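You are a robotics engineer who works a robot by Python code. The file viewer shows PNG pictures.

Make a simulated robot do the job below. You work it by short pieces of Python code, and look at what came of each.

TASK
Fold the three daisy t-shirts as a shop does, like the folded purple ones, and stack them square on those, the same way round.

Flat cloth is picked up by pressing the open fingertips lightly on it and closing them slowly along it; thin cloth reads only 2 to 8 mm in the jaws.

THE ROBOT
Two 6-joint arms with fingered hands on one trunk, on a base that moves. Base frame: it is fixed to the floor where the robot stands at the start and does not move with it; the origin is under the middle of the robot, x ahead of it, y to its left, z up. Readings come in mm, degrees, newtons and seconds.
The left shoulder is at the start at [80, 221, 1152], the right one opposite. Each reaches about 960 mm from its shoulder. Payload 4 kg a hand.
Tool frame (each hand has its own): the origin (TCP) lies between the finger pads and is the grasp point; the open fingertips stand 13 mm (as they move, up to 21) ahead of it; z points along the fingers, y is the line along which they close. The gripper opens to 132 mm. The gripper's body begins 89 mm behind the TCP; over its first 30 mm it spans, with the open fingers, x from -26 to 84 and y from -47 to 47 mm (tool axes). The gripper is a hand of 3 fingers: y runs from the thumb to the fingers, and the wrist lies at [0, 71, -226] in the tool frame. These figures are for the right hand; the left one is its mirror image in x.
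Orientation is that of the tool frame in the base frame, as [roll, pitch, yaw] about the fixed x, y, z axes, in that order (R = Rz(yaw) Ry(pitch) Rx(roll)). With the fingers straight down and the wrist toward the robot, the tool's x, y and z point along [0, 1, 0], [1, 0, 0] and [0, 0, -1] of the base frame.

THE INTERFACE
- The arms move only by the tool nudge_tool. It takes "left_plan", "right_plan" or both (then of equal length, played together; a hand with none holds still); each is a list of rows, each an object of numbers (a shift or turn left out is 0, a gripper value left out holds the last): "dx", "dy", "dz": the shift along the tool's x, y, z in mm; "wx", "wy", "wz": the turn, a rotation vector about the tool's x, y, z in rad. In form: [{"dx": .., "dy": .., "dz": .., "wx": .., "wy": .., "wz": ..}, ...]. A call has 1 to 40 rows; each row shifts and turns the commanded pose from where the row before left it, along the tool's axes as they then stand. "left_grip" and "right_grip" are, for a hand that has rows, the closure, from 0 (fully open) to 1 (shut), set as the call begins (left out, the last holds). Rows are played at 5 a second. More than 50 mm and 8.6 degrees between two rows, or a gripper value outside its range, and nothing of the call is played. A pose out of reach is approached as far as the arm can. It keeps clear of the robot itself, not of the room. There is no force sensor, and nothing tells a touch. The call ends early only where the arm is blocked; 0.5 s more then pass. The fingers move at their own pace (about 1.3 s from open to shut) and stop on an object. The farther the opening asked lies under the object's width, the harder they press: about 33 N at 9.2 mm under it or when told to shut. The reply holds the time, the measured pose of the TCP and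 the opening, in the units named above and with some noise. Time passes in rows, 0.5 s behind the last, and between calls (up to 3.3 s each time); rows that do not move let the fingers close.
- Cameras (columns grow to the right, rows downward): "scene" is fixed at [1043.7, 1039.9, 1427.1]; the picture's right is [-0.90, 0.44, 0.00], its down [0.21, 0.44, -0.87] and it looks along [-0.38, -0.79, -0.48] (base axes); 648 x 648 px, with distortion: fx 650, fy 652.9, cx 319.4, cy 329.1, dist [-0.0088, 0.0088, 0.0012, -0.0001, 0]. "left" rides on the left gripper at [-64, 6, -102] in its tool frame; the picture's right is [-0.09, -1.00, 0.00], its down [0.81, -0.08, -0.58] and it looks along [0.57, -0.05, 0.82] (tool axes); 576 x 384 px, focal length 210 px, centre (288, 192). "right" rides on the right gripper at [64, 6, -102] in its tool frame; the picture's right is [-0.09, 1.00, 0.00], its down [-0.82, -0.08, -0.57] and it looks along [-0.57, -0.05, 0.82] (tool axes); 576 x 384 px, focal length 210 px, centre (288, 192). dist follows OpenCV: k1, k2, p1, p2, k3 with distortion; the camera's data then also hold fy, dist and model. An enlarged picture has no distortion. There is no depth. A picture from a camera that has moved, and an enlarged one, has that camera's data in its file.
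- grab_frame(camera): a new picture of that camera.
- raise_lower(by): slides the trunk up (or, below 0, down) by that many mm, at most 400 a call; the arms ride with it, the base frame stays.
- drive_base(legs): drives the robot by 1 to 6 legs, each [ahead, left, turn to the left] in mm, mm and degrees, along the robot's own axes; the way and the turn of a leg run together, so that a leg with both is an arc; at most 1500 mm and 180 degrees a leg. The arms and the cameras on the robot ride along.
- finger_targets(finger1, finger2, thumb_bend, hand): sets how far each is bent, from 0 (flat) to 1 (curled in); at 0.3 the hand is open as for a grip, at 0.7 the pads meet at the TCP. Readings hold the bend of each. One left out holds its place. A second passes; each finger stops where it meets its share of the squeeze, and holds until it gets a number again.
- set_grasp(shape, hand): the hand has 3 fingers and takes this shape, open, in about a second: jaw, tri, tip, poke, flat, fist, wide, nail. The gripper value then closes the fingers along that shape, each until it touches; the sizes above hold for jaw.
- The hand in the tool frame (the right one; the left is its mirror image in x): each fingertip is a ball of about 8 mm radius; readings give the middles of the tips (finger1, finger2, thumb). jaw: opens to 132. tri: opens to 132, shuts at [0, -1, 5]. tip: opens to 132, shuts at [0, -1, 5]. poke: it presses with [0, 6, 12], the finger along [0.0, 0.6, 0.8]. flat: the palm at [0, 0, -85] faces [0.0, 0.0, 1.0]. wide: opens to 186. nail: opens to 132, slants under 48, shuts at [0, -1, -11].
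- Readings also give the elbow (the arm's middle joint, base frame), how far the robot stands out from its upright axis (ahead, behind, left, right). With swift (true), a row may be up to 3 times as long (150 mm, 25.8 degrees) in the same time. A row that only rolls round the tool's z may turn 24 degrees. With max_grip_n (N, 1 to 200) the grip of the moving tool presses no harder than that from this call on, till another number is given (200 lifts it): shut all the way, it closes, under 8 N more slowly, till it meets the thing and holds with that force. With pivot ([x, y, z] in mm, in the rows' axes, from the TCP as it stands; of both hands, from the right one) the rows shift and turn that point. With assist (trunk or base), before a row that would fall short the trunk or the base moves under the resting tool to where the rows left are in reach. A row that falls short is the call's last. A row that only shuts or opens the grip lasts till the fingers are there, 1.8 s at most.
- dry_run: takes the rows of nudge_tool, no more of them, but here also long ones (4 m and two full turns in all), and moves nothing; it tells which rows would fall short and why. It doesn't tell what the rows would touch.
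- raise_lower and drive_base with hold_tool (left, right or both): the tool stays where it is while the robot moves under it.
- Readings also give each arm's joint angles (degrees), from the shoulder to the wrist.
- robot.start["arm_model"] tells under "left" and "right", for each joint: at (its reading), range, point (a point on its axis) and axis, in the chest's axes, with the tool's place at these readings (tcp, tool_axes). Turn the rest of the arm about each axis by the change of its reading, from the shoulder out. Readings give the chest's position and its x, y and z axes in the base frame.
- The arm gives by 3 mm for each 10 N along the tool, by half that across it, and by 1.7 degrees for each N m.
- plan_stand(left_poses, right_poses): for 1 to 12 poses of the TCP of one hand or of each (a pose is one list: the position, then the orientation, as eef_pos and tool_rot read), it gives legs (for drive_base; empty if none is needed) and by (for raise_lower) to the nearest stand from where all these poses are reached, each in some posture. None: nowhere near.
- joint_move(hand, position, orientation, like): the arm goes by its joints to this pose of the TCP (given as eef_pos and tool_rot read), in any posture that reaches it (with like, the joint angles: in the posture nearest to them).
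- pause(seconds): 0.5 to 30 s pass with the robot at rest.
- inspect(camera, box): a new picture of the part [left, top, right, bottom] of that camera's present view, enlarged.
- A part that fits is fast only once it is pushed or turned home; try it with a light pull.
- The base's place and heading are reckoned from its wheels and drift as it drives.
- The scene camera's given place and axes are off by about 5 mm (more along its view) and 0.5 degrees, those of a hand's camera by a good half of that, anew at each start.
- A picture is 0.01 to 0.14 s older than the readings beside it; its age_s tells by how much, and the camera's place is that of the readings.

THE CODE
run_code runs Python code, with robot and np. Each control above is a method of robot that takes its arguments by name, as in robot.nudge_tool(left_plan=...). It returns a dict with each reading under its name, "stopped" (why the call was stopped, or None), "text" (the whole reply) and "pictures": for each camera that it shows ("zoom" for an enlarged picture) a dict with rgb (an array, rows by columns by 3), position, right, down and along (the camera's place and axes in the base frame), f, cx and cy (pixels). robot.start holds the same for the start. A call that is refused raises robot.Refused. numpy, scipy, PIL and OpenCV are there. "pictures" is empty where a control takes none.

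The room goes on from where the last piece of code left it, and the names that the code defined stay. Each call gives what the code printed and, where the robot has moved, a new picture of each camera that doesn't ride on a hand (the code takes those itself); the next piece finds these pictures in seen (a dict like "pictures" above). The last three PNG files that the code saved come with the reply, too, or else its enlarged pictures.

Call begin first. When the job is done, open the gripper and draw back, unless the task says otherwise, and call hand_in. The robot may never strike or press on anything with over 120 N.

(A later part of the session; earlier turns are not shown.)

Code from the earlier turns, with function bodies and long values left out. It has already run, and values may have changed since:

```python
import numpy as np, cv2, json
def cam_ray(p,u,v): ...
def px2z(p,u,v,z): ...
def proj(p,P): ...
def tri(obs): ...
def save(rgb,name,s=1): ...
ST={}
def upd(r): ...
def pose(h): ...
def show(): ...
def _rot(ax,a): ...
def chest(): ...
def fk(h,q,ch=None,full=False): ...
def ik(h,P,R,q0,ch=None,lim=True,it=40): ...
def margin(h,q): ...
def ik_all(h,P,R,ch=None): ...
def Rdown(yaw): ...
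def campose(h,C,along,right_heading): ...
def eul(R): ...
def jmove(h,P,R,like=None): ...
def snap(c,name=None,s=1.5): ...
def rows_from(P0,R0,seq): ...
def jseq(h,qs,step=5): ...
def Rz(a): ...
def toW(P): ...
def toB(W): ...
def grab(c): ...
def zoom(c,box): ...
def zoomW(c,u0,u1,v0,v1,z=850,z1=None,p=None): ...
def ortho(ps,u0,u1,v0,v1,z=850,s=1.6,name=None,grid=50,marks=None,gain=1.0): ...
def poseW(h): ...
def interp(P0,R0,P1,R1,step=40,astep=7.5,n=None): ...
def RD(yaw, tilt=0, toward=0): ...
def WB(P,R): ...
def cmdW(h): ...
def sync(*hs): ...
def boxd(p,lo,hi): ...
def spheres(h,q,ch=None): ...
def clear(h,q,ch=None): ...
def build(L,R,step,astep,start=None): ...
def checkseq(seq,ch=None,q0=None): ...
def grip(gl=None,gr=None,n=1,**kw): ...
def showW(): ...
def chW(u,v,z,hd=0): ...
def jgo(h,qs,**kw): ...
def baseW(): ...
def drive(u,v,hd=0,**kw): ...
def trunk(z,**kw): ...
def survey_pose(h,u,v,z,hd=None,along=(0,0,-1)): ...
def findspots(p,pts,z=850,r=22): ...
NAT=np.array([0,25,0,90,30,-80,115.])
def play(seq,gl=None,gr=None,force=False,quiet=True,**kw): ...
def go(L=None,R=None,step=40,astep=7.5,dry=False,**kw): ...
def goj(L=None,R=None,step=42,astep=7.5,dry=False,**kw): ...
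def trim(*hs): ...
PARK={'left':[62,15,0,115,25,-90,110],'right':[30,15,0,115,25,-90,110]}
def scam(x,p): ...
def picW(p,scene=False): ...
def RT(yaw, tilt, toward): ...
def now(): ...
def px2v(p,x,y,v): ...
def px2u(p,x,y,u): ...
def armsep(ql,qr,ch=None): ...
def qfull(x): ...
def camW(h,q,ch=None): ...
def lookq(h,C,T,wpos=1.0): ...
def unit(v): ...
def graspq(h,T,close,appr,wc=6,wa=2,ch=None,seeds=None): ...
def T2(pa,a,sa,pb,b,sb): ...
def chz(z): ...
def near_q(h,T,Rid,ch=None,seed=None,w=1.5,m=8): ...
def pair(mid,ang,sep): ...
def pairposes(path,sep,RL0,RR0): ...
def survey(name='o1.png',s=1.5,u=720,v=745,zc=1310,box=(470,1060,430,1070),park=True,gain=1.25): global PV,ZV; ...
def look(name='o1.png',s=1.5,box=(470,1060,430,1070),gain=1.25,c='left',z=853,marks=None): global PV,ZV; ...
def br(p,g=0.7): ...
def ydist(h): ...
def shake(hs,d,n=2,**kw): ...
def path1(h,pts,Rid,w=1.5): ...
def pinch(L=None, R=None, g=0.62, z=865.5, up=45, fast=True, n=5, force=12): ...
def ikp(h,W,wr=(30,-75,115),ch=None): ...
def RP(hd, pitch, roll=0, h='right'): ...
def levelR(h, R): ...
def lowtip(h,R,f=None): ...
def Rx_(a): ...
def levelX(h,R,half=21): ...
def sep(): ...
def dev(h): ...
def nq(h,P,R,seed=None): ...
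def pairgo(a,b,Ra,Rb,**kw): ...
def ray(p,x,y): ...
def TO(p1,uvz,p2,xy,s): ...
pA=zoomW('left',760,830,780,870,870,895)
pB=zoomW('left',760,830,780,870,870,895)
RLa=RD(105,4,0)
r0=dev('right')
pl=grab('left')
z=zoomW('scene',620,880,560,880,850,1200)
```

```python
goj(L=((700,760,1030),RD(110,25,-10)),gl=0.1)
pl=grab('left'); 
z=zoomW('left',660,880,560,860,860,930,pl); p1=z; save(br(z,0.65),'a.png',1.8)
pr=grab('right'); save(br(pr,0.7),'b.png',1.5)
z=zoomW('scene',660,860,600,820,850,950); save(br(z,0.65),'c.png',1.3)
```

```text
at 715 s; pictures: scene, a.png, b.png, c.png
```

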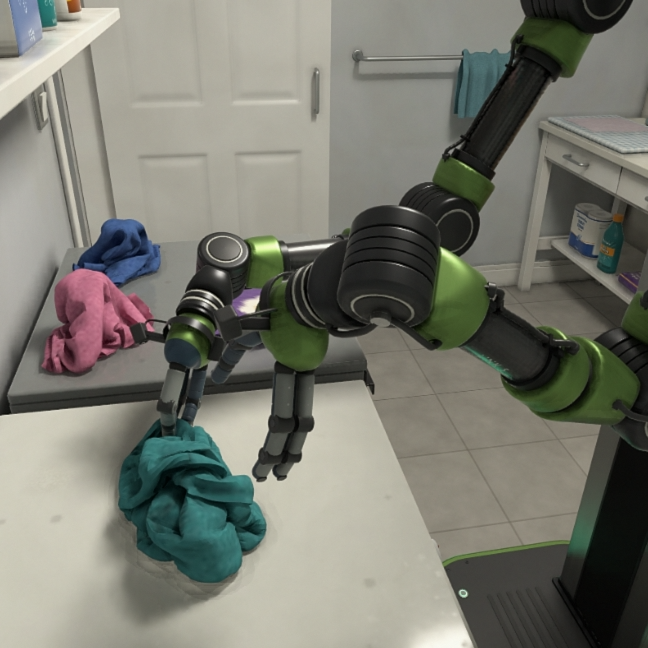

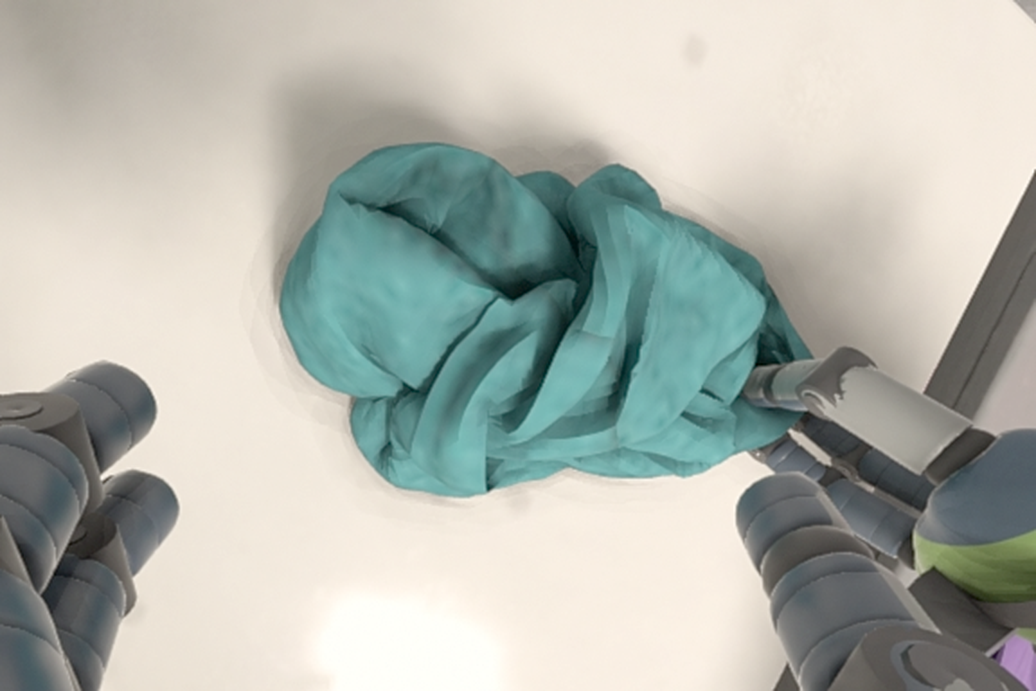

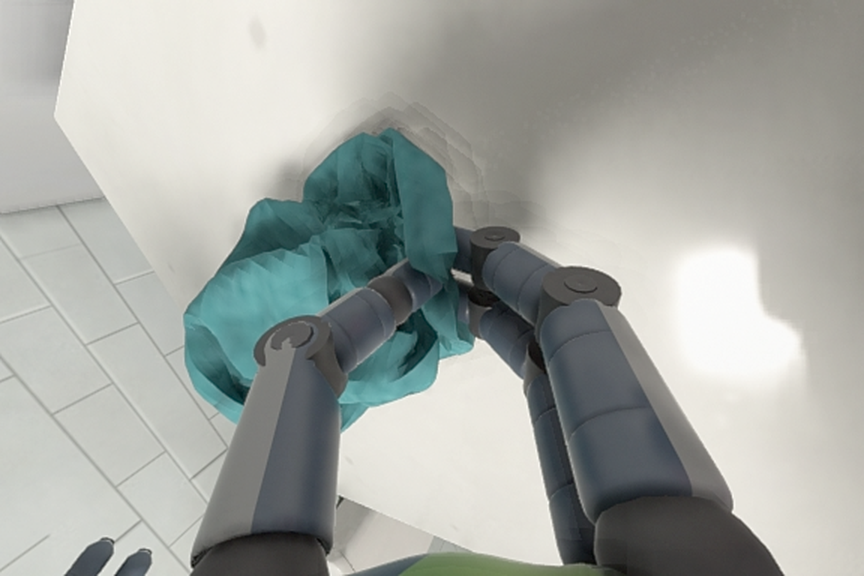

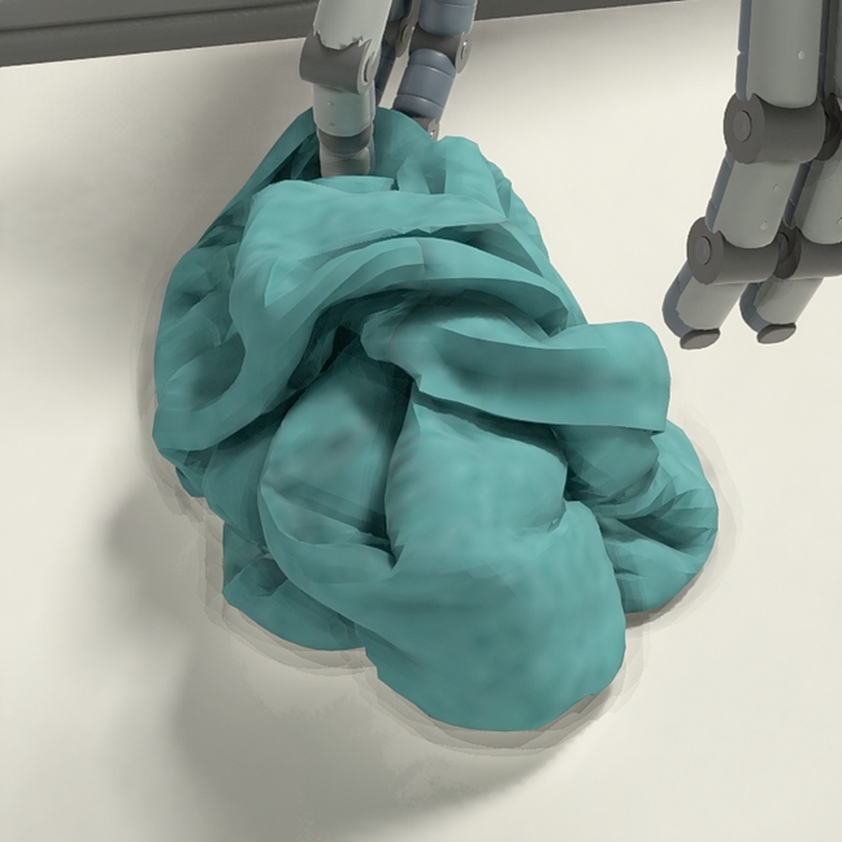

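```python
pA=zoomW('left',720,840,600,730,890,940)
goj(L=((745,720,1010),RD(130,22,-40)))
pB=zoomW('left',720,840,600,730,890,940)
save(np.hstack([br(pA,0.6),br(pB,0.6)]),'a.png',1.4)
```

```text
at 716 s; pictures: scene, a.png
```

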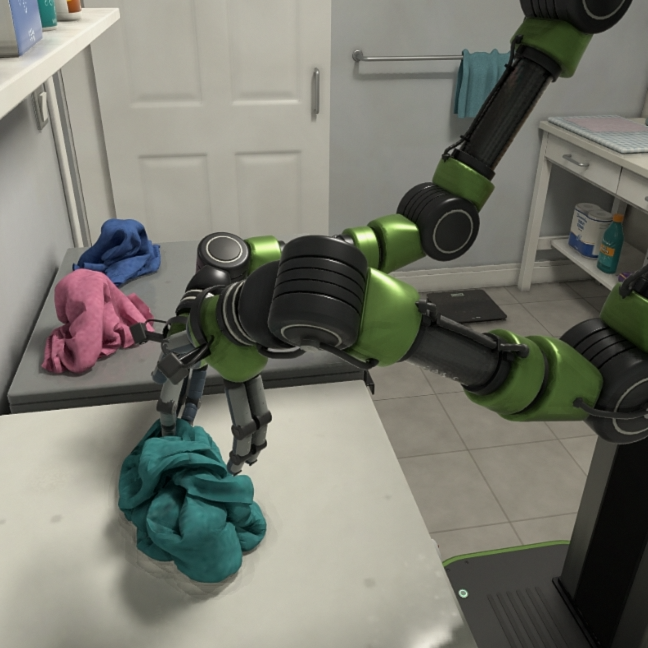

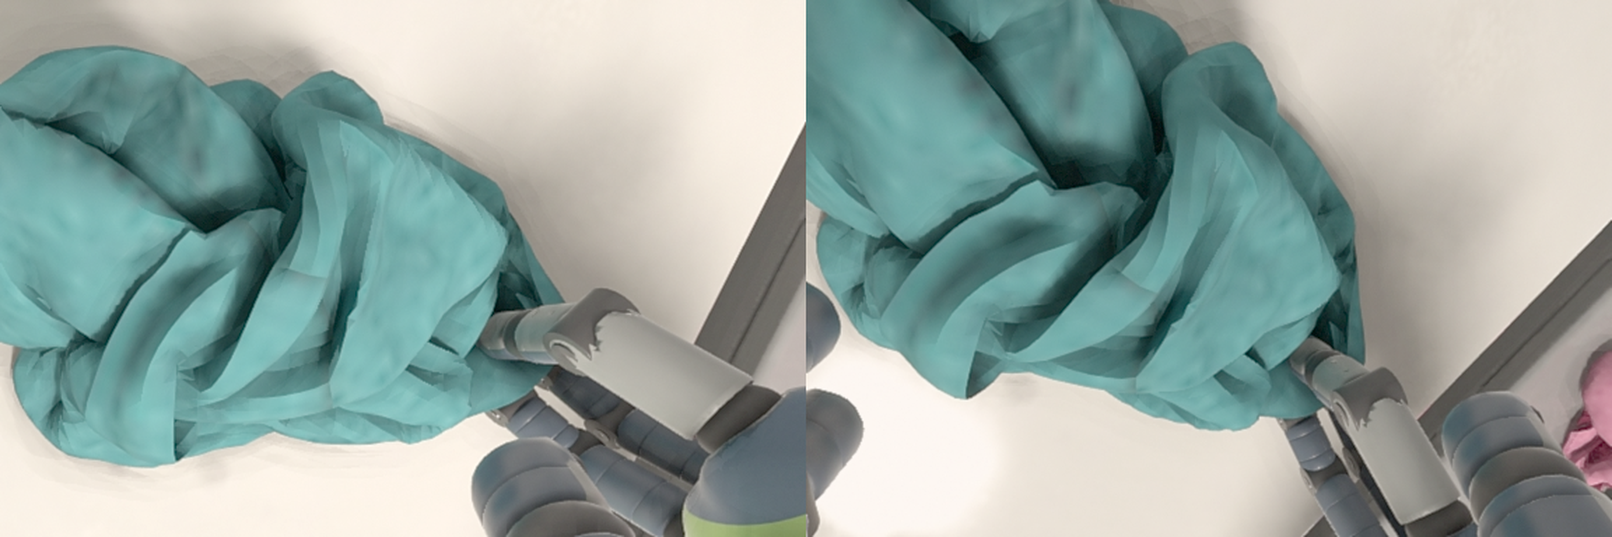

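```python
c=T2(pA,(507,237),1.4,pB,(535,277),1.4)
c2=T2(pA,(400,148),1.4,pB,(452,155),1.4)
c3=T2(pA,(335,400),1.4,pB,(333,388),1.4)
print(px2z(pA,410/1.4,250/1.4,(c[2]+c2[2]+c3[2])/3))
```

```text
[823.1 627.6 907.7] [0.1, 0.1]
[822.  692.4 920.7] [3.6, 3.6]
[740.9 677.1 926.7] [0.3, 0.3]
[798.2 668.7 918.4]
at 716 s; pictures: none, as the robot has not moved
```

```python
RLa=RD(155,14,-100)
ql,el=ik('left',*WB((798,672,912),RLa),NAT); s=armsep(ql,np.array(ST['right_joint angles'])); print(ql,el,s)
assert s[0]>0
go(L=[((796,678,965),RLa)],gl=0.55)
go(L=[((798,672,910),RLa)],step=18)
grip(gl=1.0,n=4,max_grip_n=35)
print(ydist('left'))
r0=dev('right')
for P in [(785,720,1000),(770,790,1080),(760,820,1110)]:
    go(L=[(P,RD(135,8,0))],step=28)
    print(P,round(sep()),dev('left'),dev('right'),ydist('left'),ydist('right'),now())
    if np.linalg.norm(dev('right')-r0)>4: break
pl=grab('left'); save(br(pl,0.7),'b.png',1.5)
z=zoomW('scene',620,880,560,880,850,1120); save(br(z,0.7),'c.png',1.3)
```

```text
[ -2.6  31.    0.   69.8  28.1 -64.6 158.7] 0.0001096685604336326 (37, 'hand/thumb')
[41.5 37.8]
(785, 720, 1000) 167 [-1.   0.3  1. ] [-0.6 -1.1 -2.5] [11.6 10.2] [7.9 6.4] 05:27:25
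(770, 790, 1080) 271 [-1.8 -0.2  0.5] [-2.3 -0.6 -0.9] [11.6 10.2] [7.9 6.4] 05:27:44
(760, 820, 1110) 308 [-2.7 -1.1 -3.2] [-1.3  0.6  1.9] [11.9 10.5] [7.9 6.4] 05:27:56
at 728 s; pictures: scene, b.png, c.png
```

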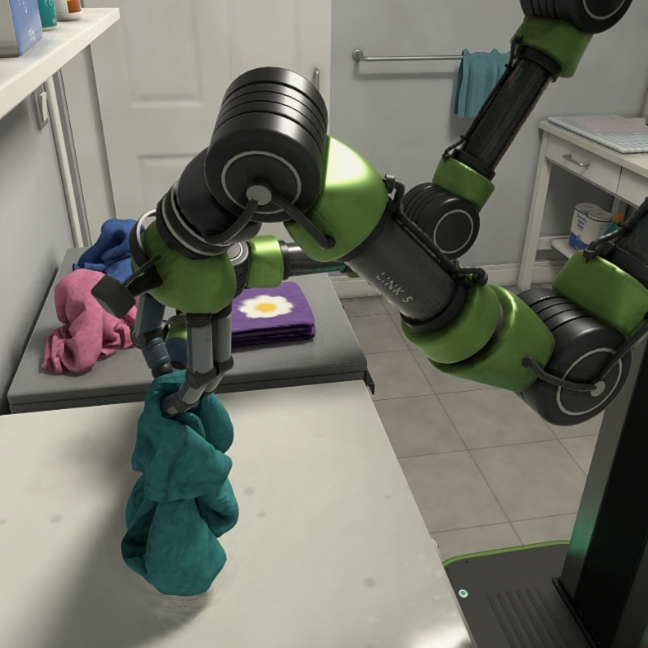

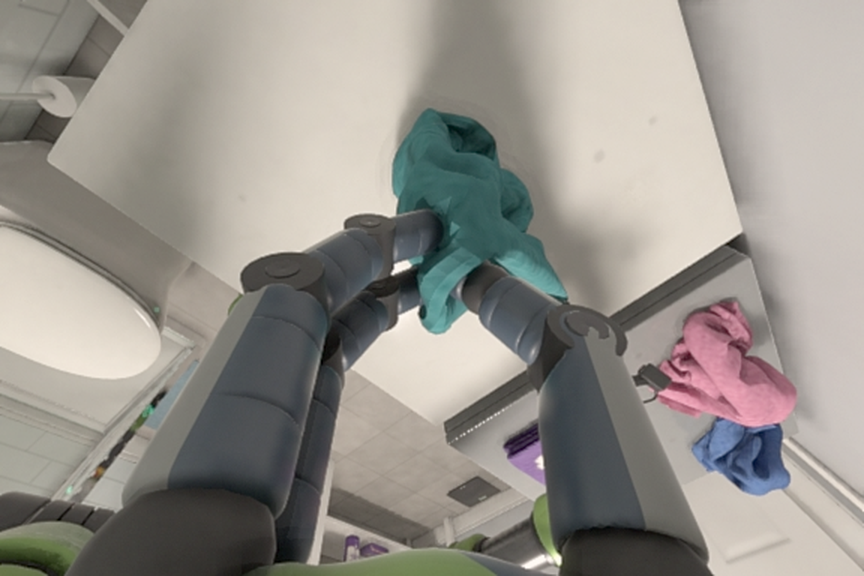

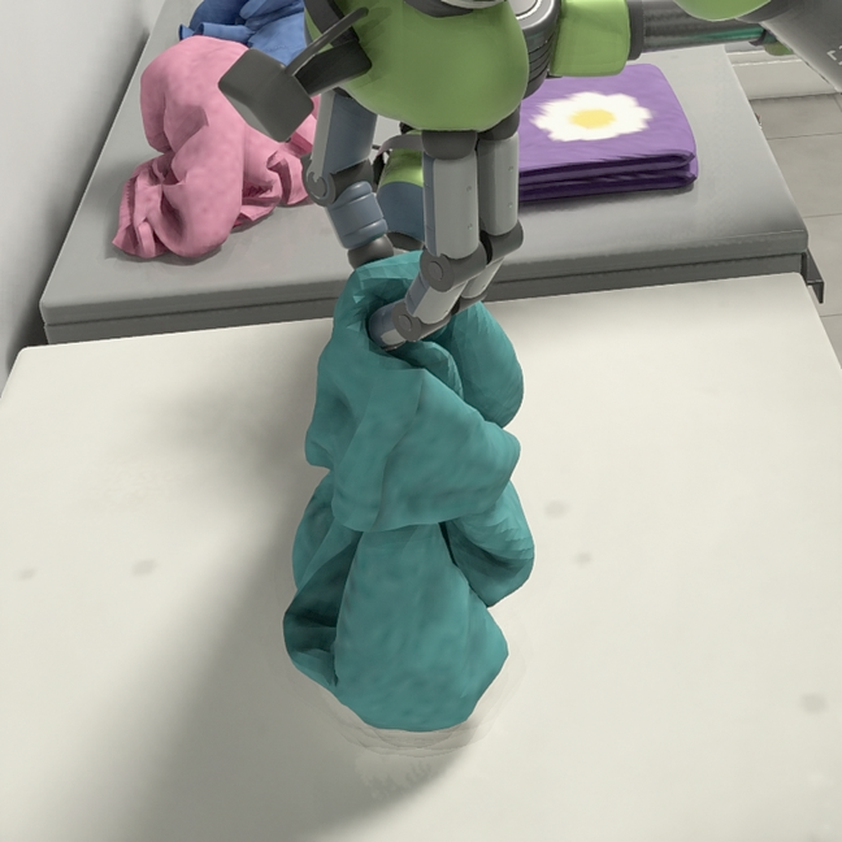

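```python
Rn=cmdW('right')[1]
go(L=[((750,800,1090),RD(135,8,0))],step=28)
grip(gr=0.55,n=2)
go(R=[((775,560,960),Rn)],step=30)
goj(R=PARK['right'],L=((700,780,1150),RD(135,20,0)),step=48,astep=8.3)
trunk(1540)
print(ydist('left'),now())
z=zoomW('scene',600,800,700,860,880,1300); i1=br(z,0.7)
shake(['left'],(0,0,-110),3)
print(ydist('left'),now())
z=zoomW('scene',600,800,700,860,880,1300); save(np.hstack([i1,br(z,0.7)]),'c.png',1.2)
```

```text
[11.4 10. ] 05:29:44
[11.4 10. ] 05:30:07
at 742 s; pictures: scene, c.png
```

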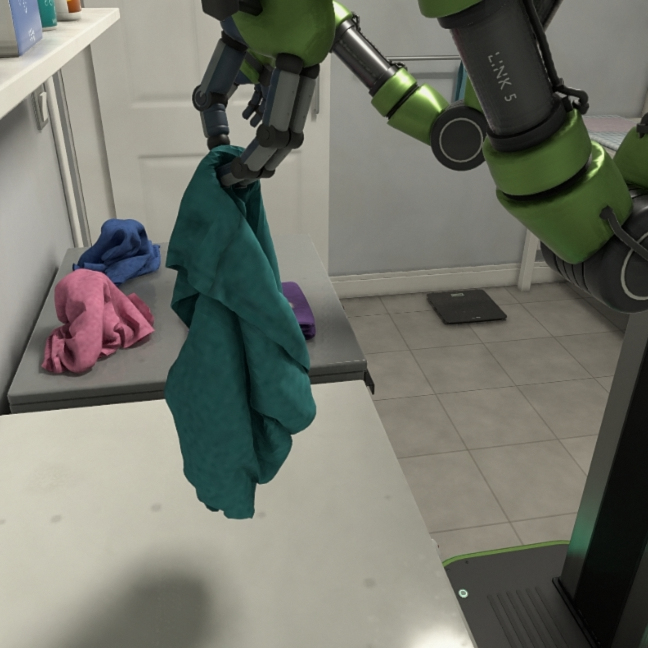

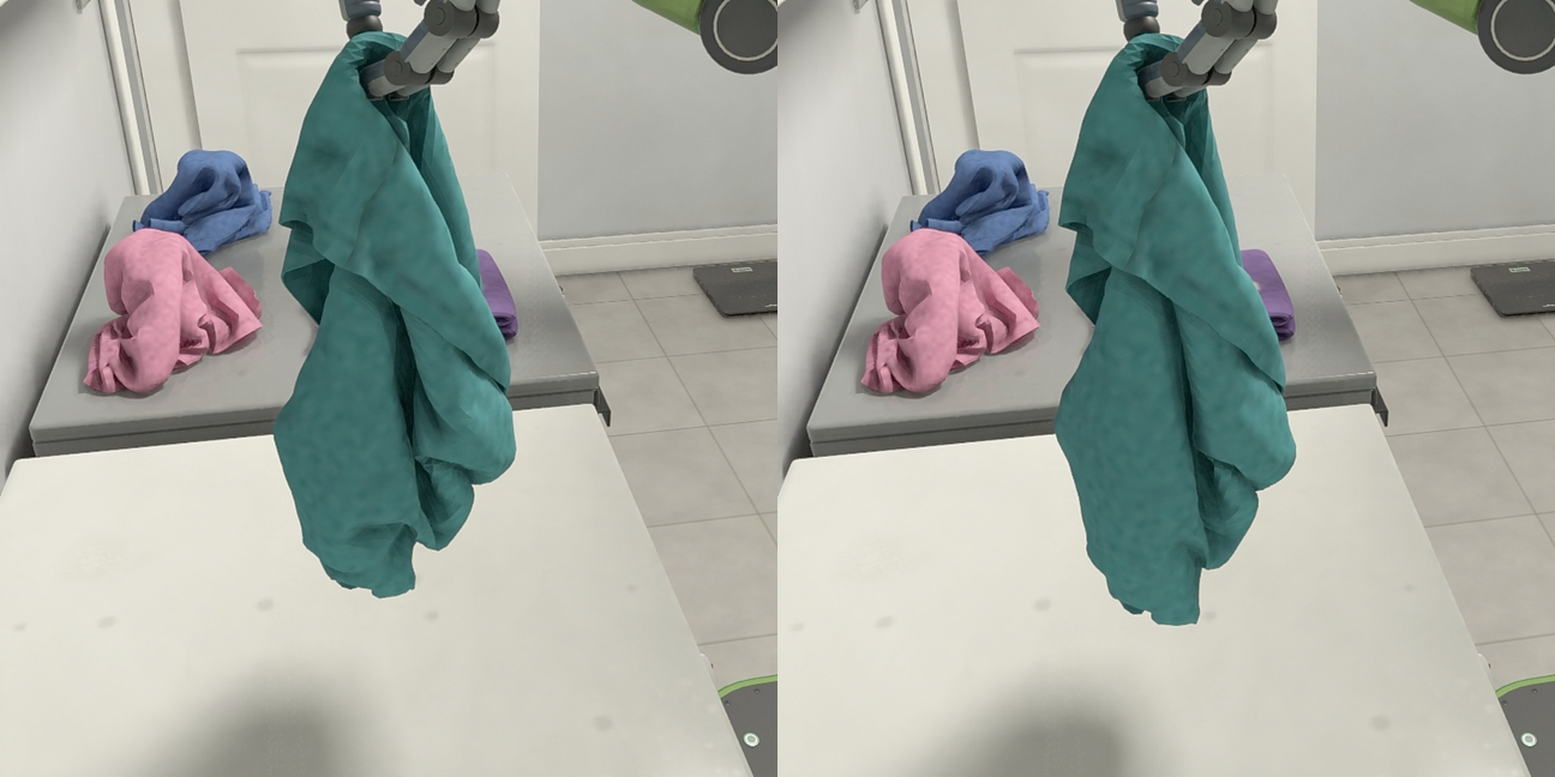

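```python
T=np.array([700,780,1090.])
for hd,pit in [(70,10),(60,20),(80,25),(50,10)]:
    Rr=RP(hd,pit,0,'right')
    P=T-220*Rr[:,2]
    q,Rr2_,e,a=near_q('right',P,Rr,None,NAT); print(hd,pit,P,q,round(e,1),round(a,1),armsep(np.array(ST['left_joint angles']),q))
```

```text
70 10 [ 625.9  576.4 1128.2] [  -1.     7.2    0.    89.    83.2 -107.    11.2] 0.0 3.2 (238, 'tip/tip')
60 20 [ 596.6  601.  1165.2] [ -7.1   0.8   0.  109.2  76.3 -99.1  32.3] 0.0 1.2 (190, 'elbow/thumb')
80 25 [ 665.4  583.6 1183. ] [  -3.2   13.9    0.    95.8   78.2 -107.    28.8] 0.0 16.3 (194, 'tip/tip')
50 10 [ 560.7  614.  1128.2] [-12.  -12.1   0.  110.   79.4 -79.6  17.3] 0.0 1.6 (158, 'elbow/thumb')
at 742 s; pictures: none, as the robot has not moved
```

```python
Rr=RP(65,25,0,'right'); P=T+np.array([0,0,-20])-190*Rr[:,2]
q,_,e,a=near_q('right',P,Rr,None,NAT)
goj(R=q,gr=0.1,step=48,astep=8.3)
showW()
pr=grab('right'); pA=pr; save(br(pr,0.65),'a.png',2)
```

```text
left [ 699.   782.7 1286.1] cmd [ 698.1  778.8 1285.9] yaw 133 z [ 34.  -0. -94.] gap 0.1 q [  7.  24. 124.  33. -98. 142.]
right [ 625.3  624.5 1149.5] cmd [ 627.2  623.9 1150.3] yaw -26 z [ 39.  81. -44.] gap 120.0 q [ -10.    9.  100.   73. -103.   33.]
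t 747.4 base [ 94.  557.2] 0.1 chest z 1538.8
at 747 s; pictures: scene, a.png
```

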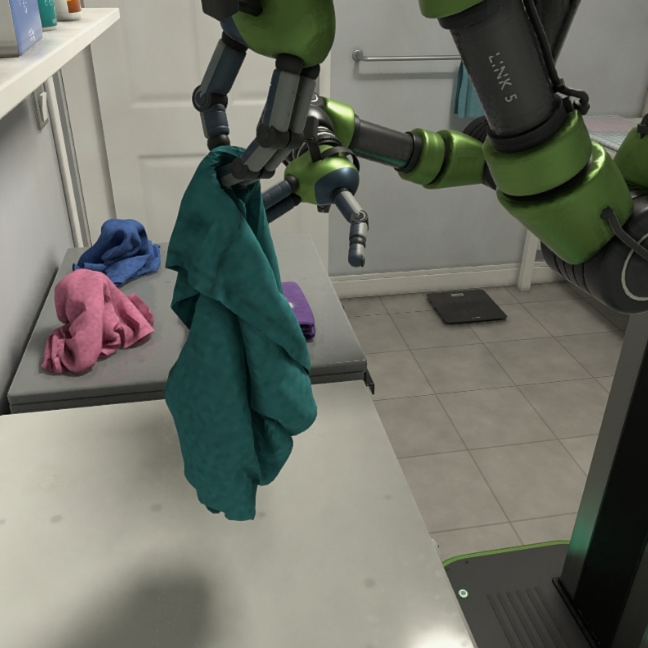

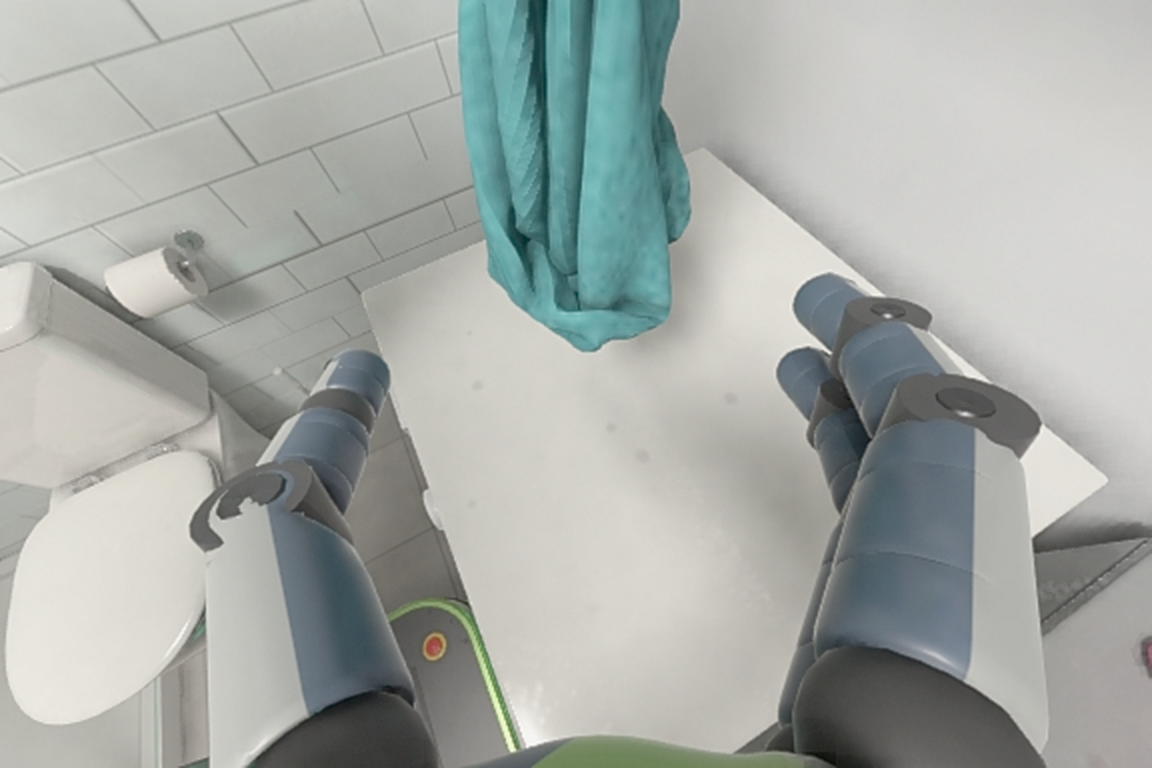

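```python
pA=zoom('right',[215,40,365,190])
Rr=RP(62,2,0,'right'); P=np.array([625,615,1060.])
q,_,e,a=near_q('right',P,Rr); print(q,e,a)
goj(R=q,step=48,astep=8.3)
pr=grab('right'); pB=zoom('right',[190,0,390,200])
save(np.hstack([br(pA,0.65),br(pB,0.65)]),'a.png',1.4)
save(br(pr,0.65),'b.png',1.5)
```

```text
[ -6.1   6.    0.   74.2  86.4 -94.9  -7.4] 0.00013229959022035743 1.8312135020986813
at 749 s; pictures: scene, a.png, b.png
```

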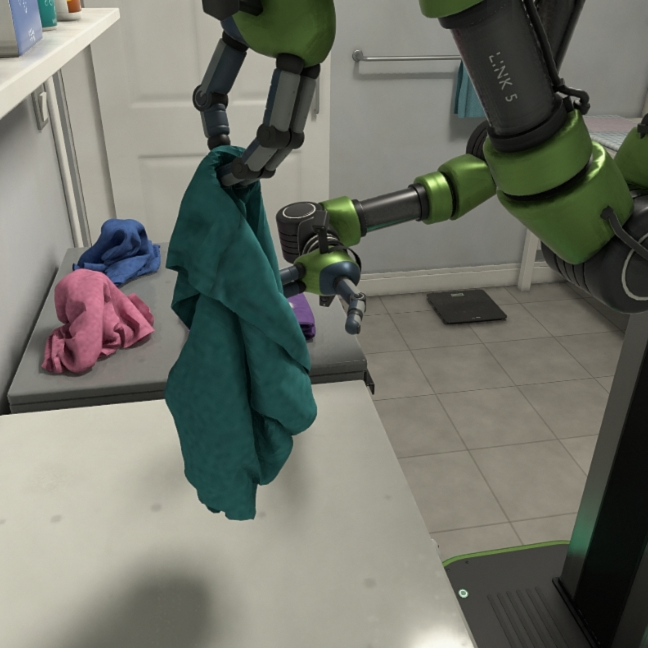

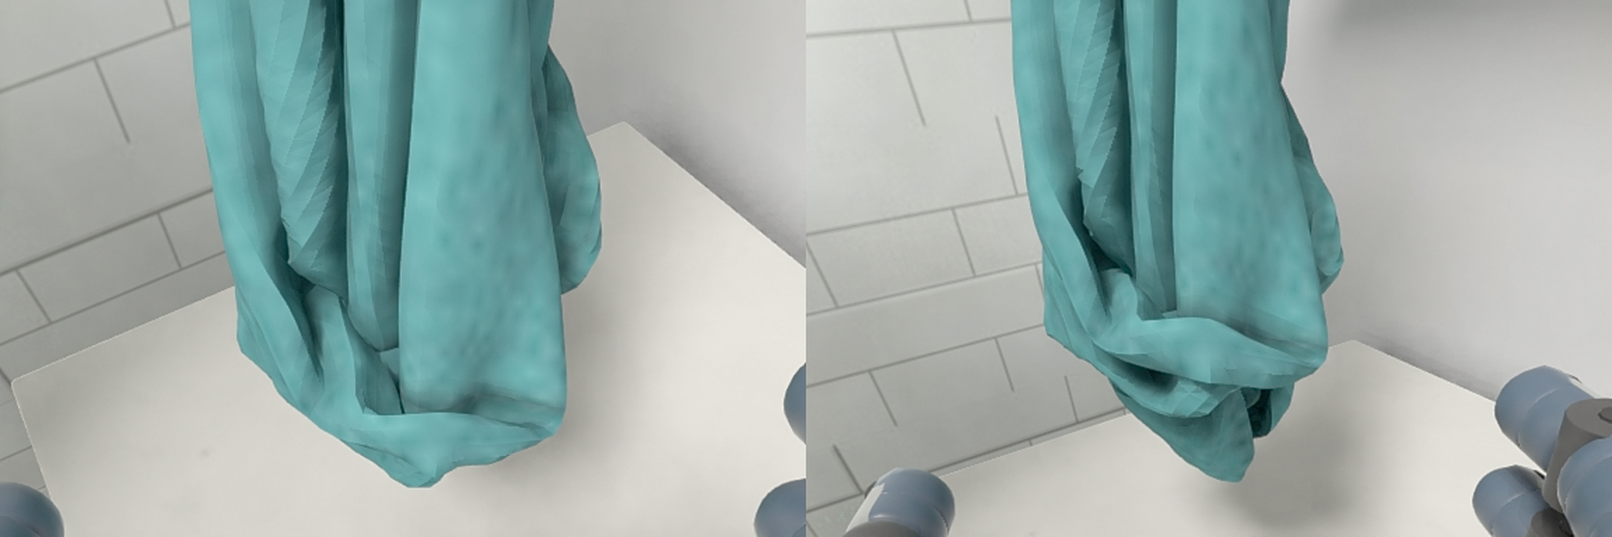

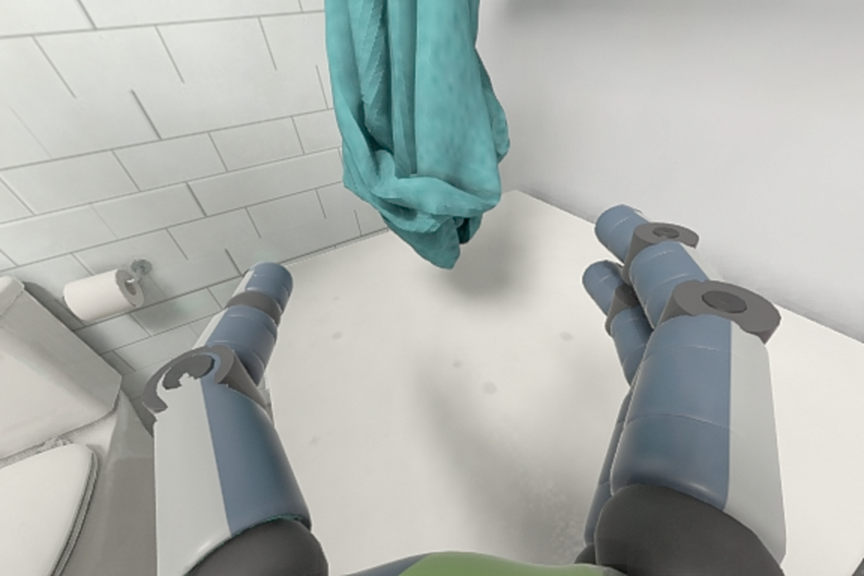

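```python
goj(R=PARK['right'],step=48,astep=8.3)
pts=[(650,660,1290),(625,600,1260),(640,640,1190),(700,770,1040),(750,880,930),(765,915,890)]
pp=path1('left',pts,[RD(130,25,-10)]*3+[RD(130,12,0)]*3)
go(L=pp,step=45,astep=8)
print(ydist('left'),now())
trunk(1420,hold_tool='left')
goj(R=((640,640,1000),RD(-75,25,30)),step=48,astep=8.3)
pr=grab('right'); z=zoomW('right',580,820,540,900,860,890,pr); pA=z
ortho([pr,z],560,840,520,920,z=880,s=2.8,name='o1.png',grid=25,gain=1.5)
print(now())
```

```text
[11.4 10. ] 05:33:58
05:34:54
at 763 s; pictures: scene, o1.png
```

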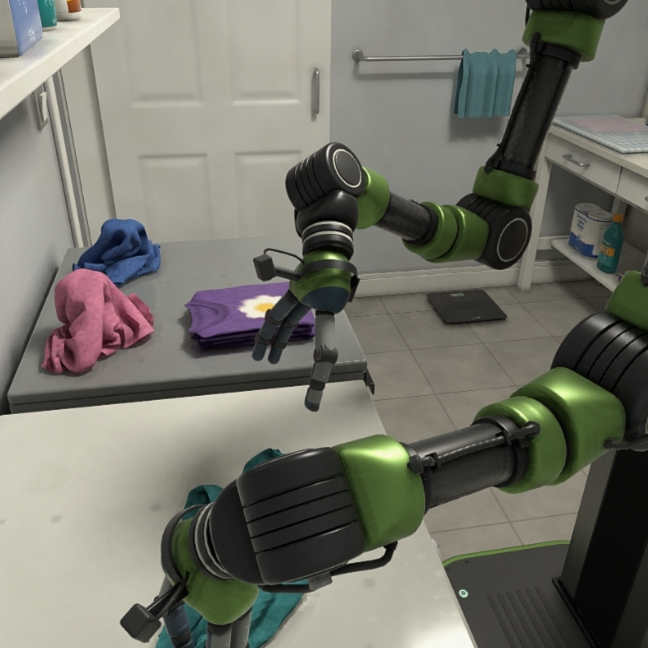

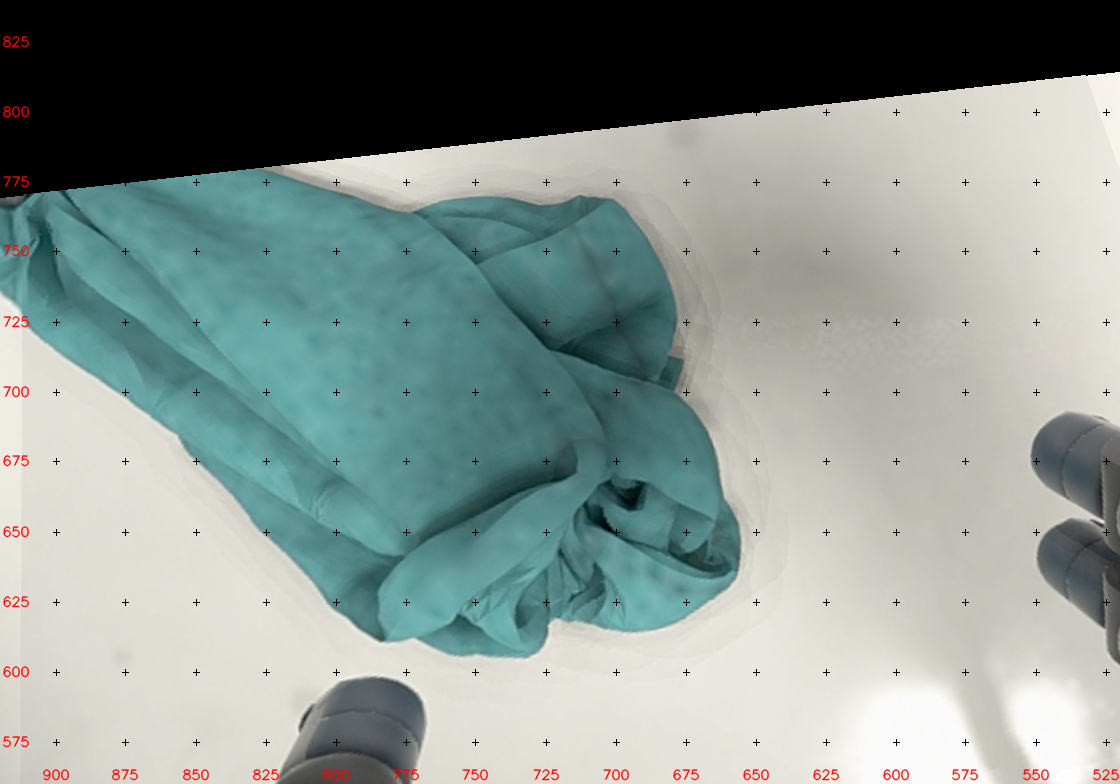

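```python
pA=zoomW('right',620,720,740,850,870,900)
goj(R=((640,790,950),RD(-40,25,40)),step=48,astep=8.3)
pr=grab('right'); pB=zoomW('right',620,720,740,850,870,900)
save(np.hstack([br(pA,0.65),br(pB,0.65)]),'a.png',1.4)
ortho([pr,pB],600,760,700,880,z=885,s=5,name='o1.png',grid=25,gain=1.5)
```

```text
at 765 s; pictures: scene, a.png, o1.png
```

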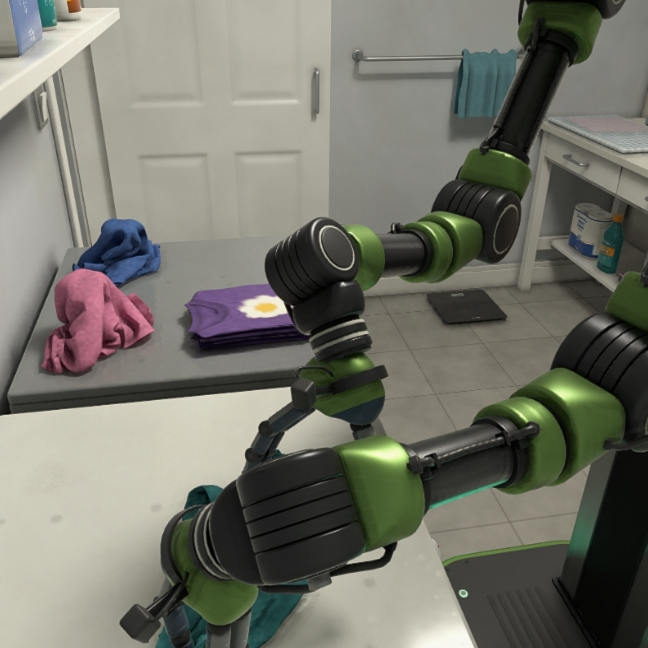

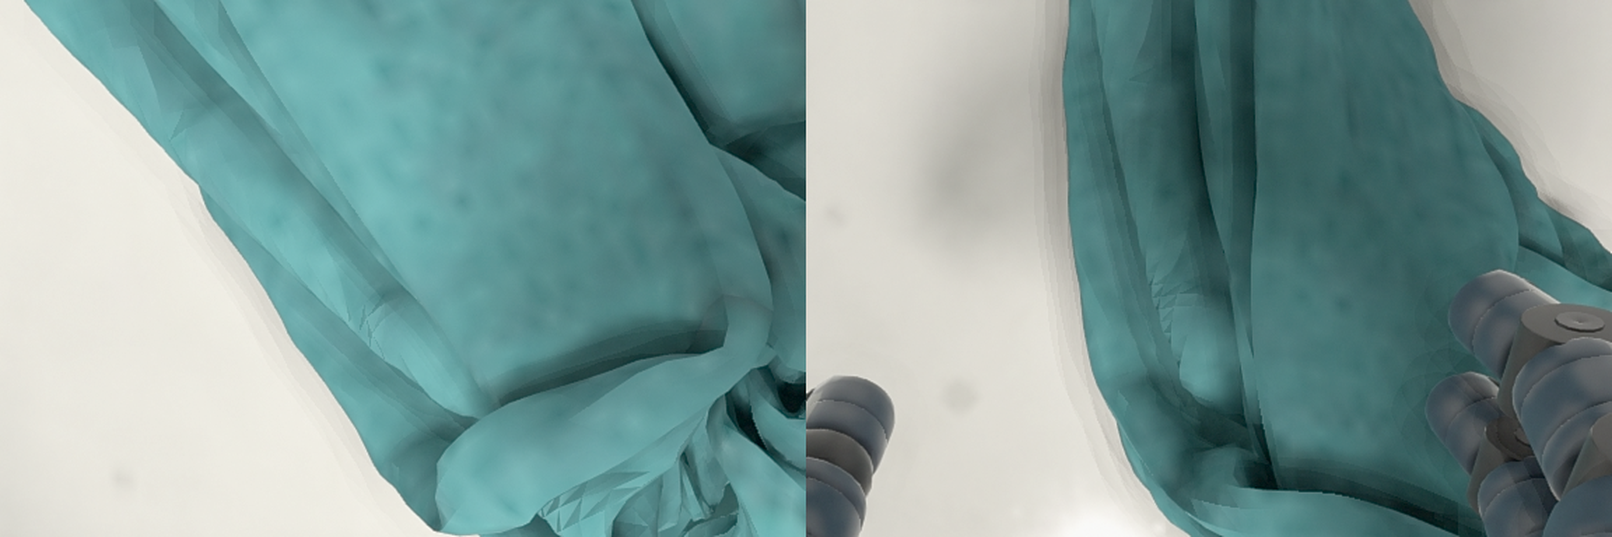

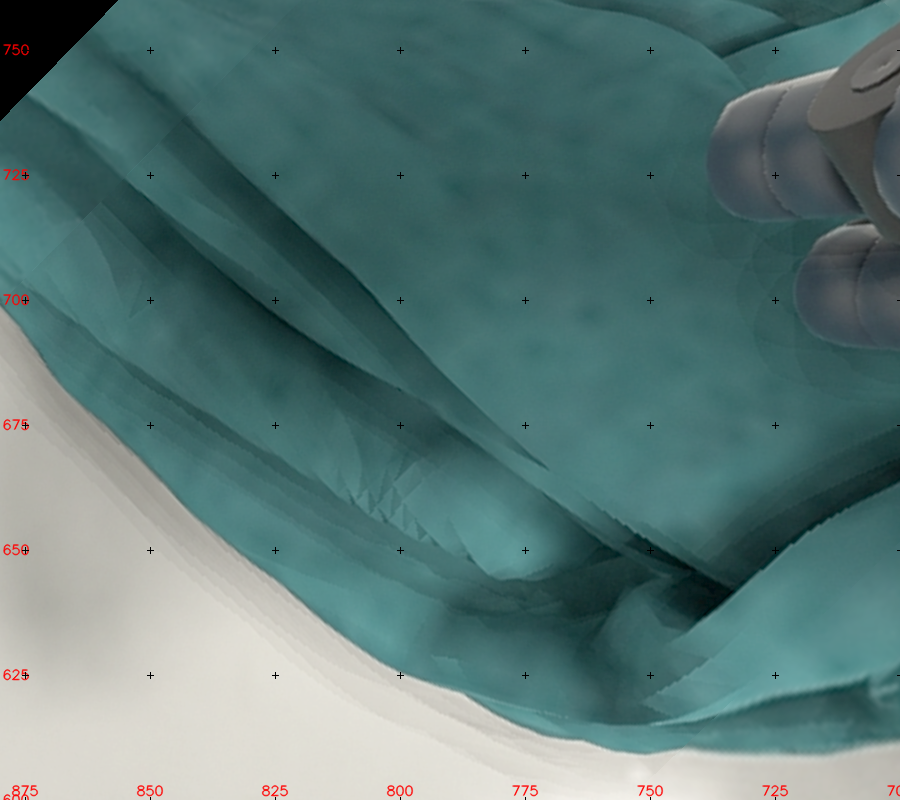

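```python
c=T2(pA,(385,310),1.4,pB,(369,305),1.4)
e=px2z(pB,400/1.4,365/1.4,c[2]); print(e)
RRa,dep=levelX('right',RD(-38,15,45),22)
go(R=[((e[0]+2,e[1]-1,c[2]+45),RRa)],gr=0.78)
go(R=[((e[0]+2,e[1]-1,c[2]-3),RRa)],step=18)
pr=grab('right'); save(br(pr,0.65),'a.png',1.5)
grip(gr=1.0,n=4,max_grip_n=35)
print(ydist('right'),now())
pr=grab('right'); save(br(pr,0.65),'b.png',1.5)
```

```text
[662.  799.8 884.1] [1.6, 1.6]
[654.  779.4 884.1]
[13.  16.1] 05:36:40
at 770 s; pictures: scene, a.png, b.png
```

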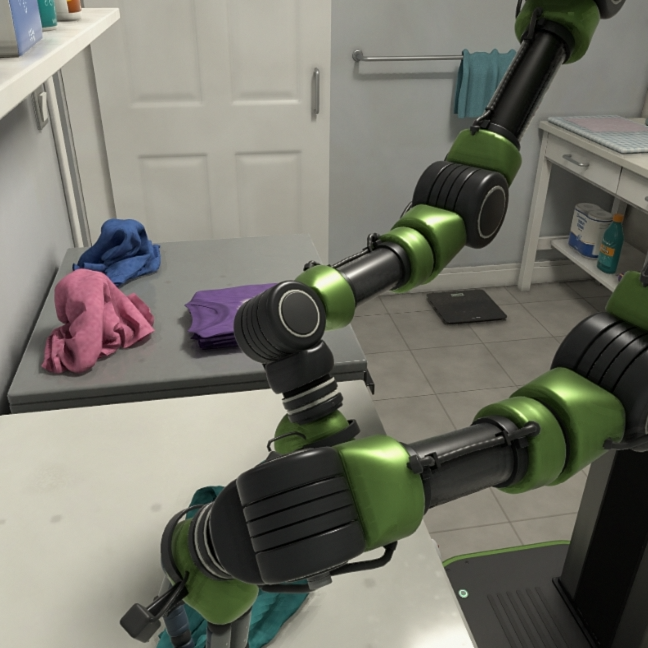

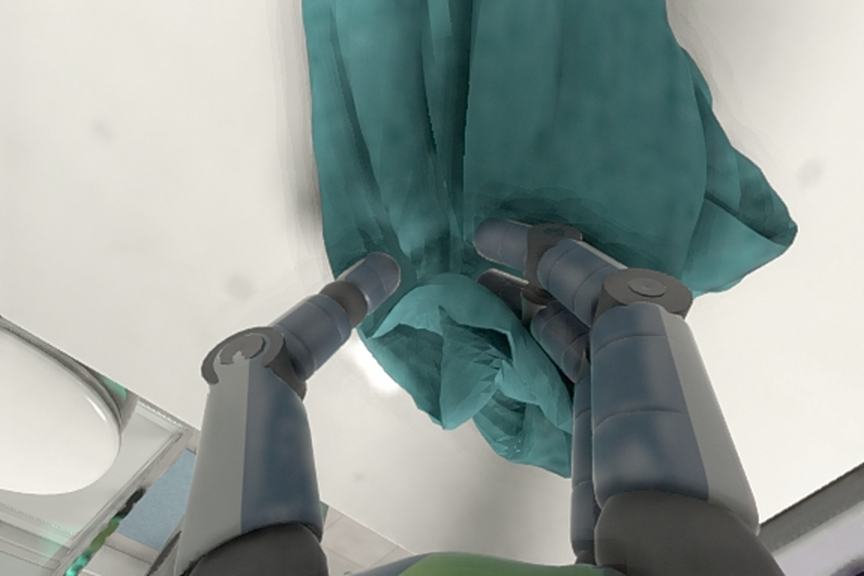

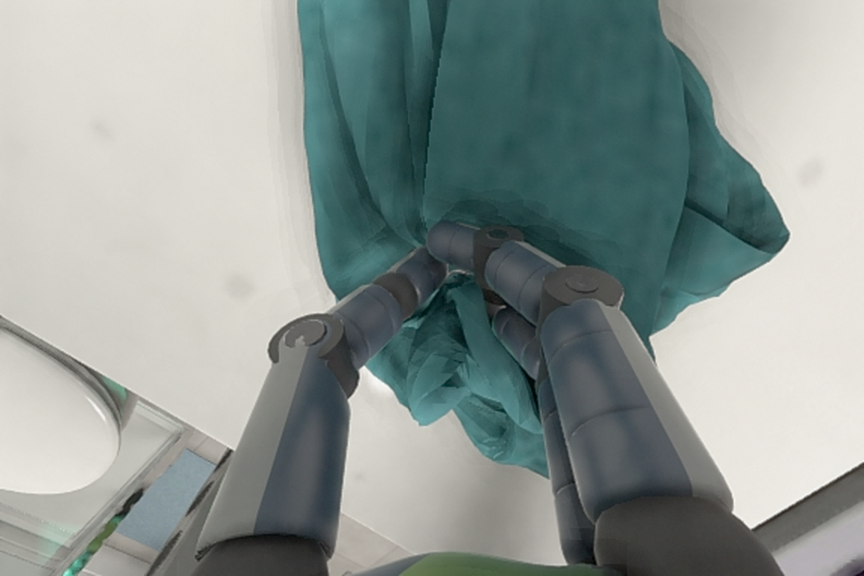

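```python
P0=cmdW('right')[0]; yv=RRa[:,1]
grip(gr=0.62,n=3)
go(R=[(P0+[0,0,30],RRa)],step=20)
grip(gr=0.84,n=2)
pr=grab('right'); save(br(pr,0.65),'a.png',2)
print(P0,yv,now())
```

```text
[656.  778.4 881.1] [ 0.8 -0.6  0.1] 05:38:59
at 775 s; pictures: scene, a.png
```

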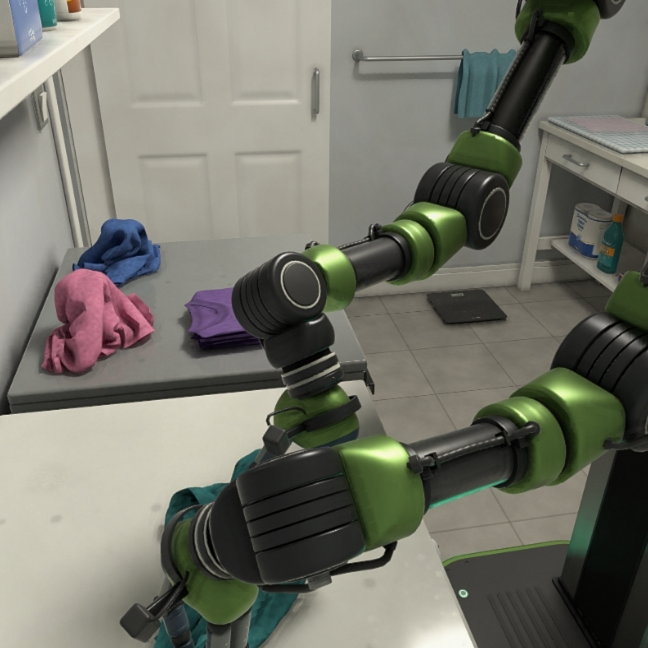

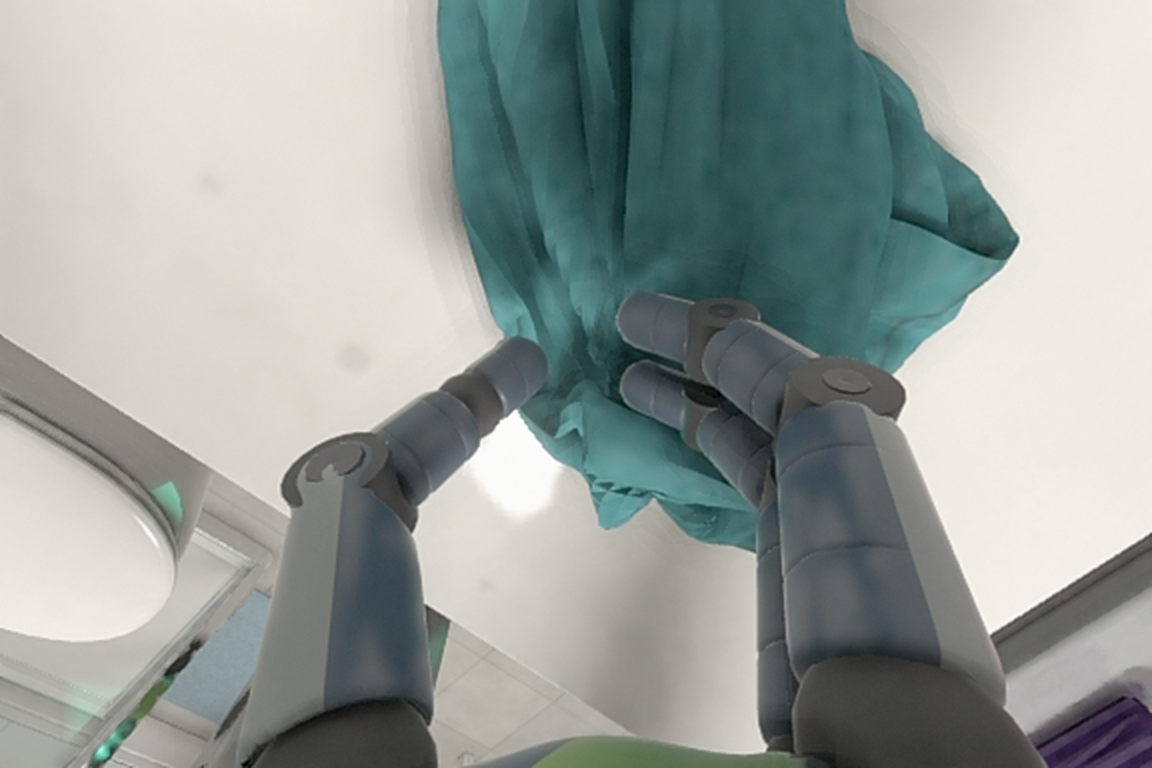

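```python
P1=P0-7*np.array([yv[0],yv[1],0])+np.array([3,4,0])
go(R=[(P1+[0,0,25],RRa),(P1+[0,0,-3],RRa)],step=15,gr=0.88)
pr=grab('right'); save(br(pr,0.65),'a.png',1.5)
grip(gr=1.0,gl=0.5,n=4,max_grip_n=35)
print(ydist('right'),now())
RLn=cmdW('left')[1]
go(L=[((775,935,975),RLn)],R=[(P1+[0,-10,50],RRa)],step=25)
pr=grab('right'); save(br(pr,0.65),'b.png',1.5)
print(ydist('right'),now())
```

```text
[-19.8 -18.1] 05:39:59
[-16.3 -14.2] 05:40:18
at 782 s; pictures: scene, a.png, b.png
```

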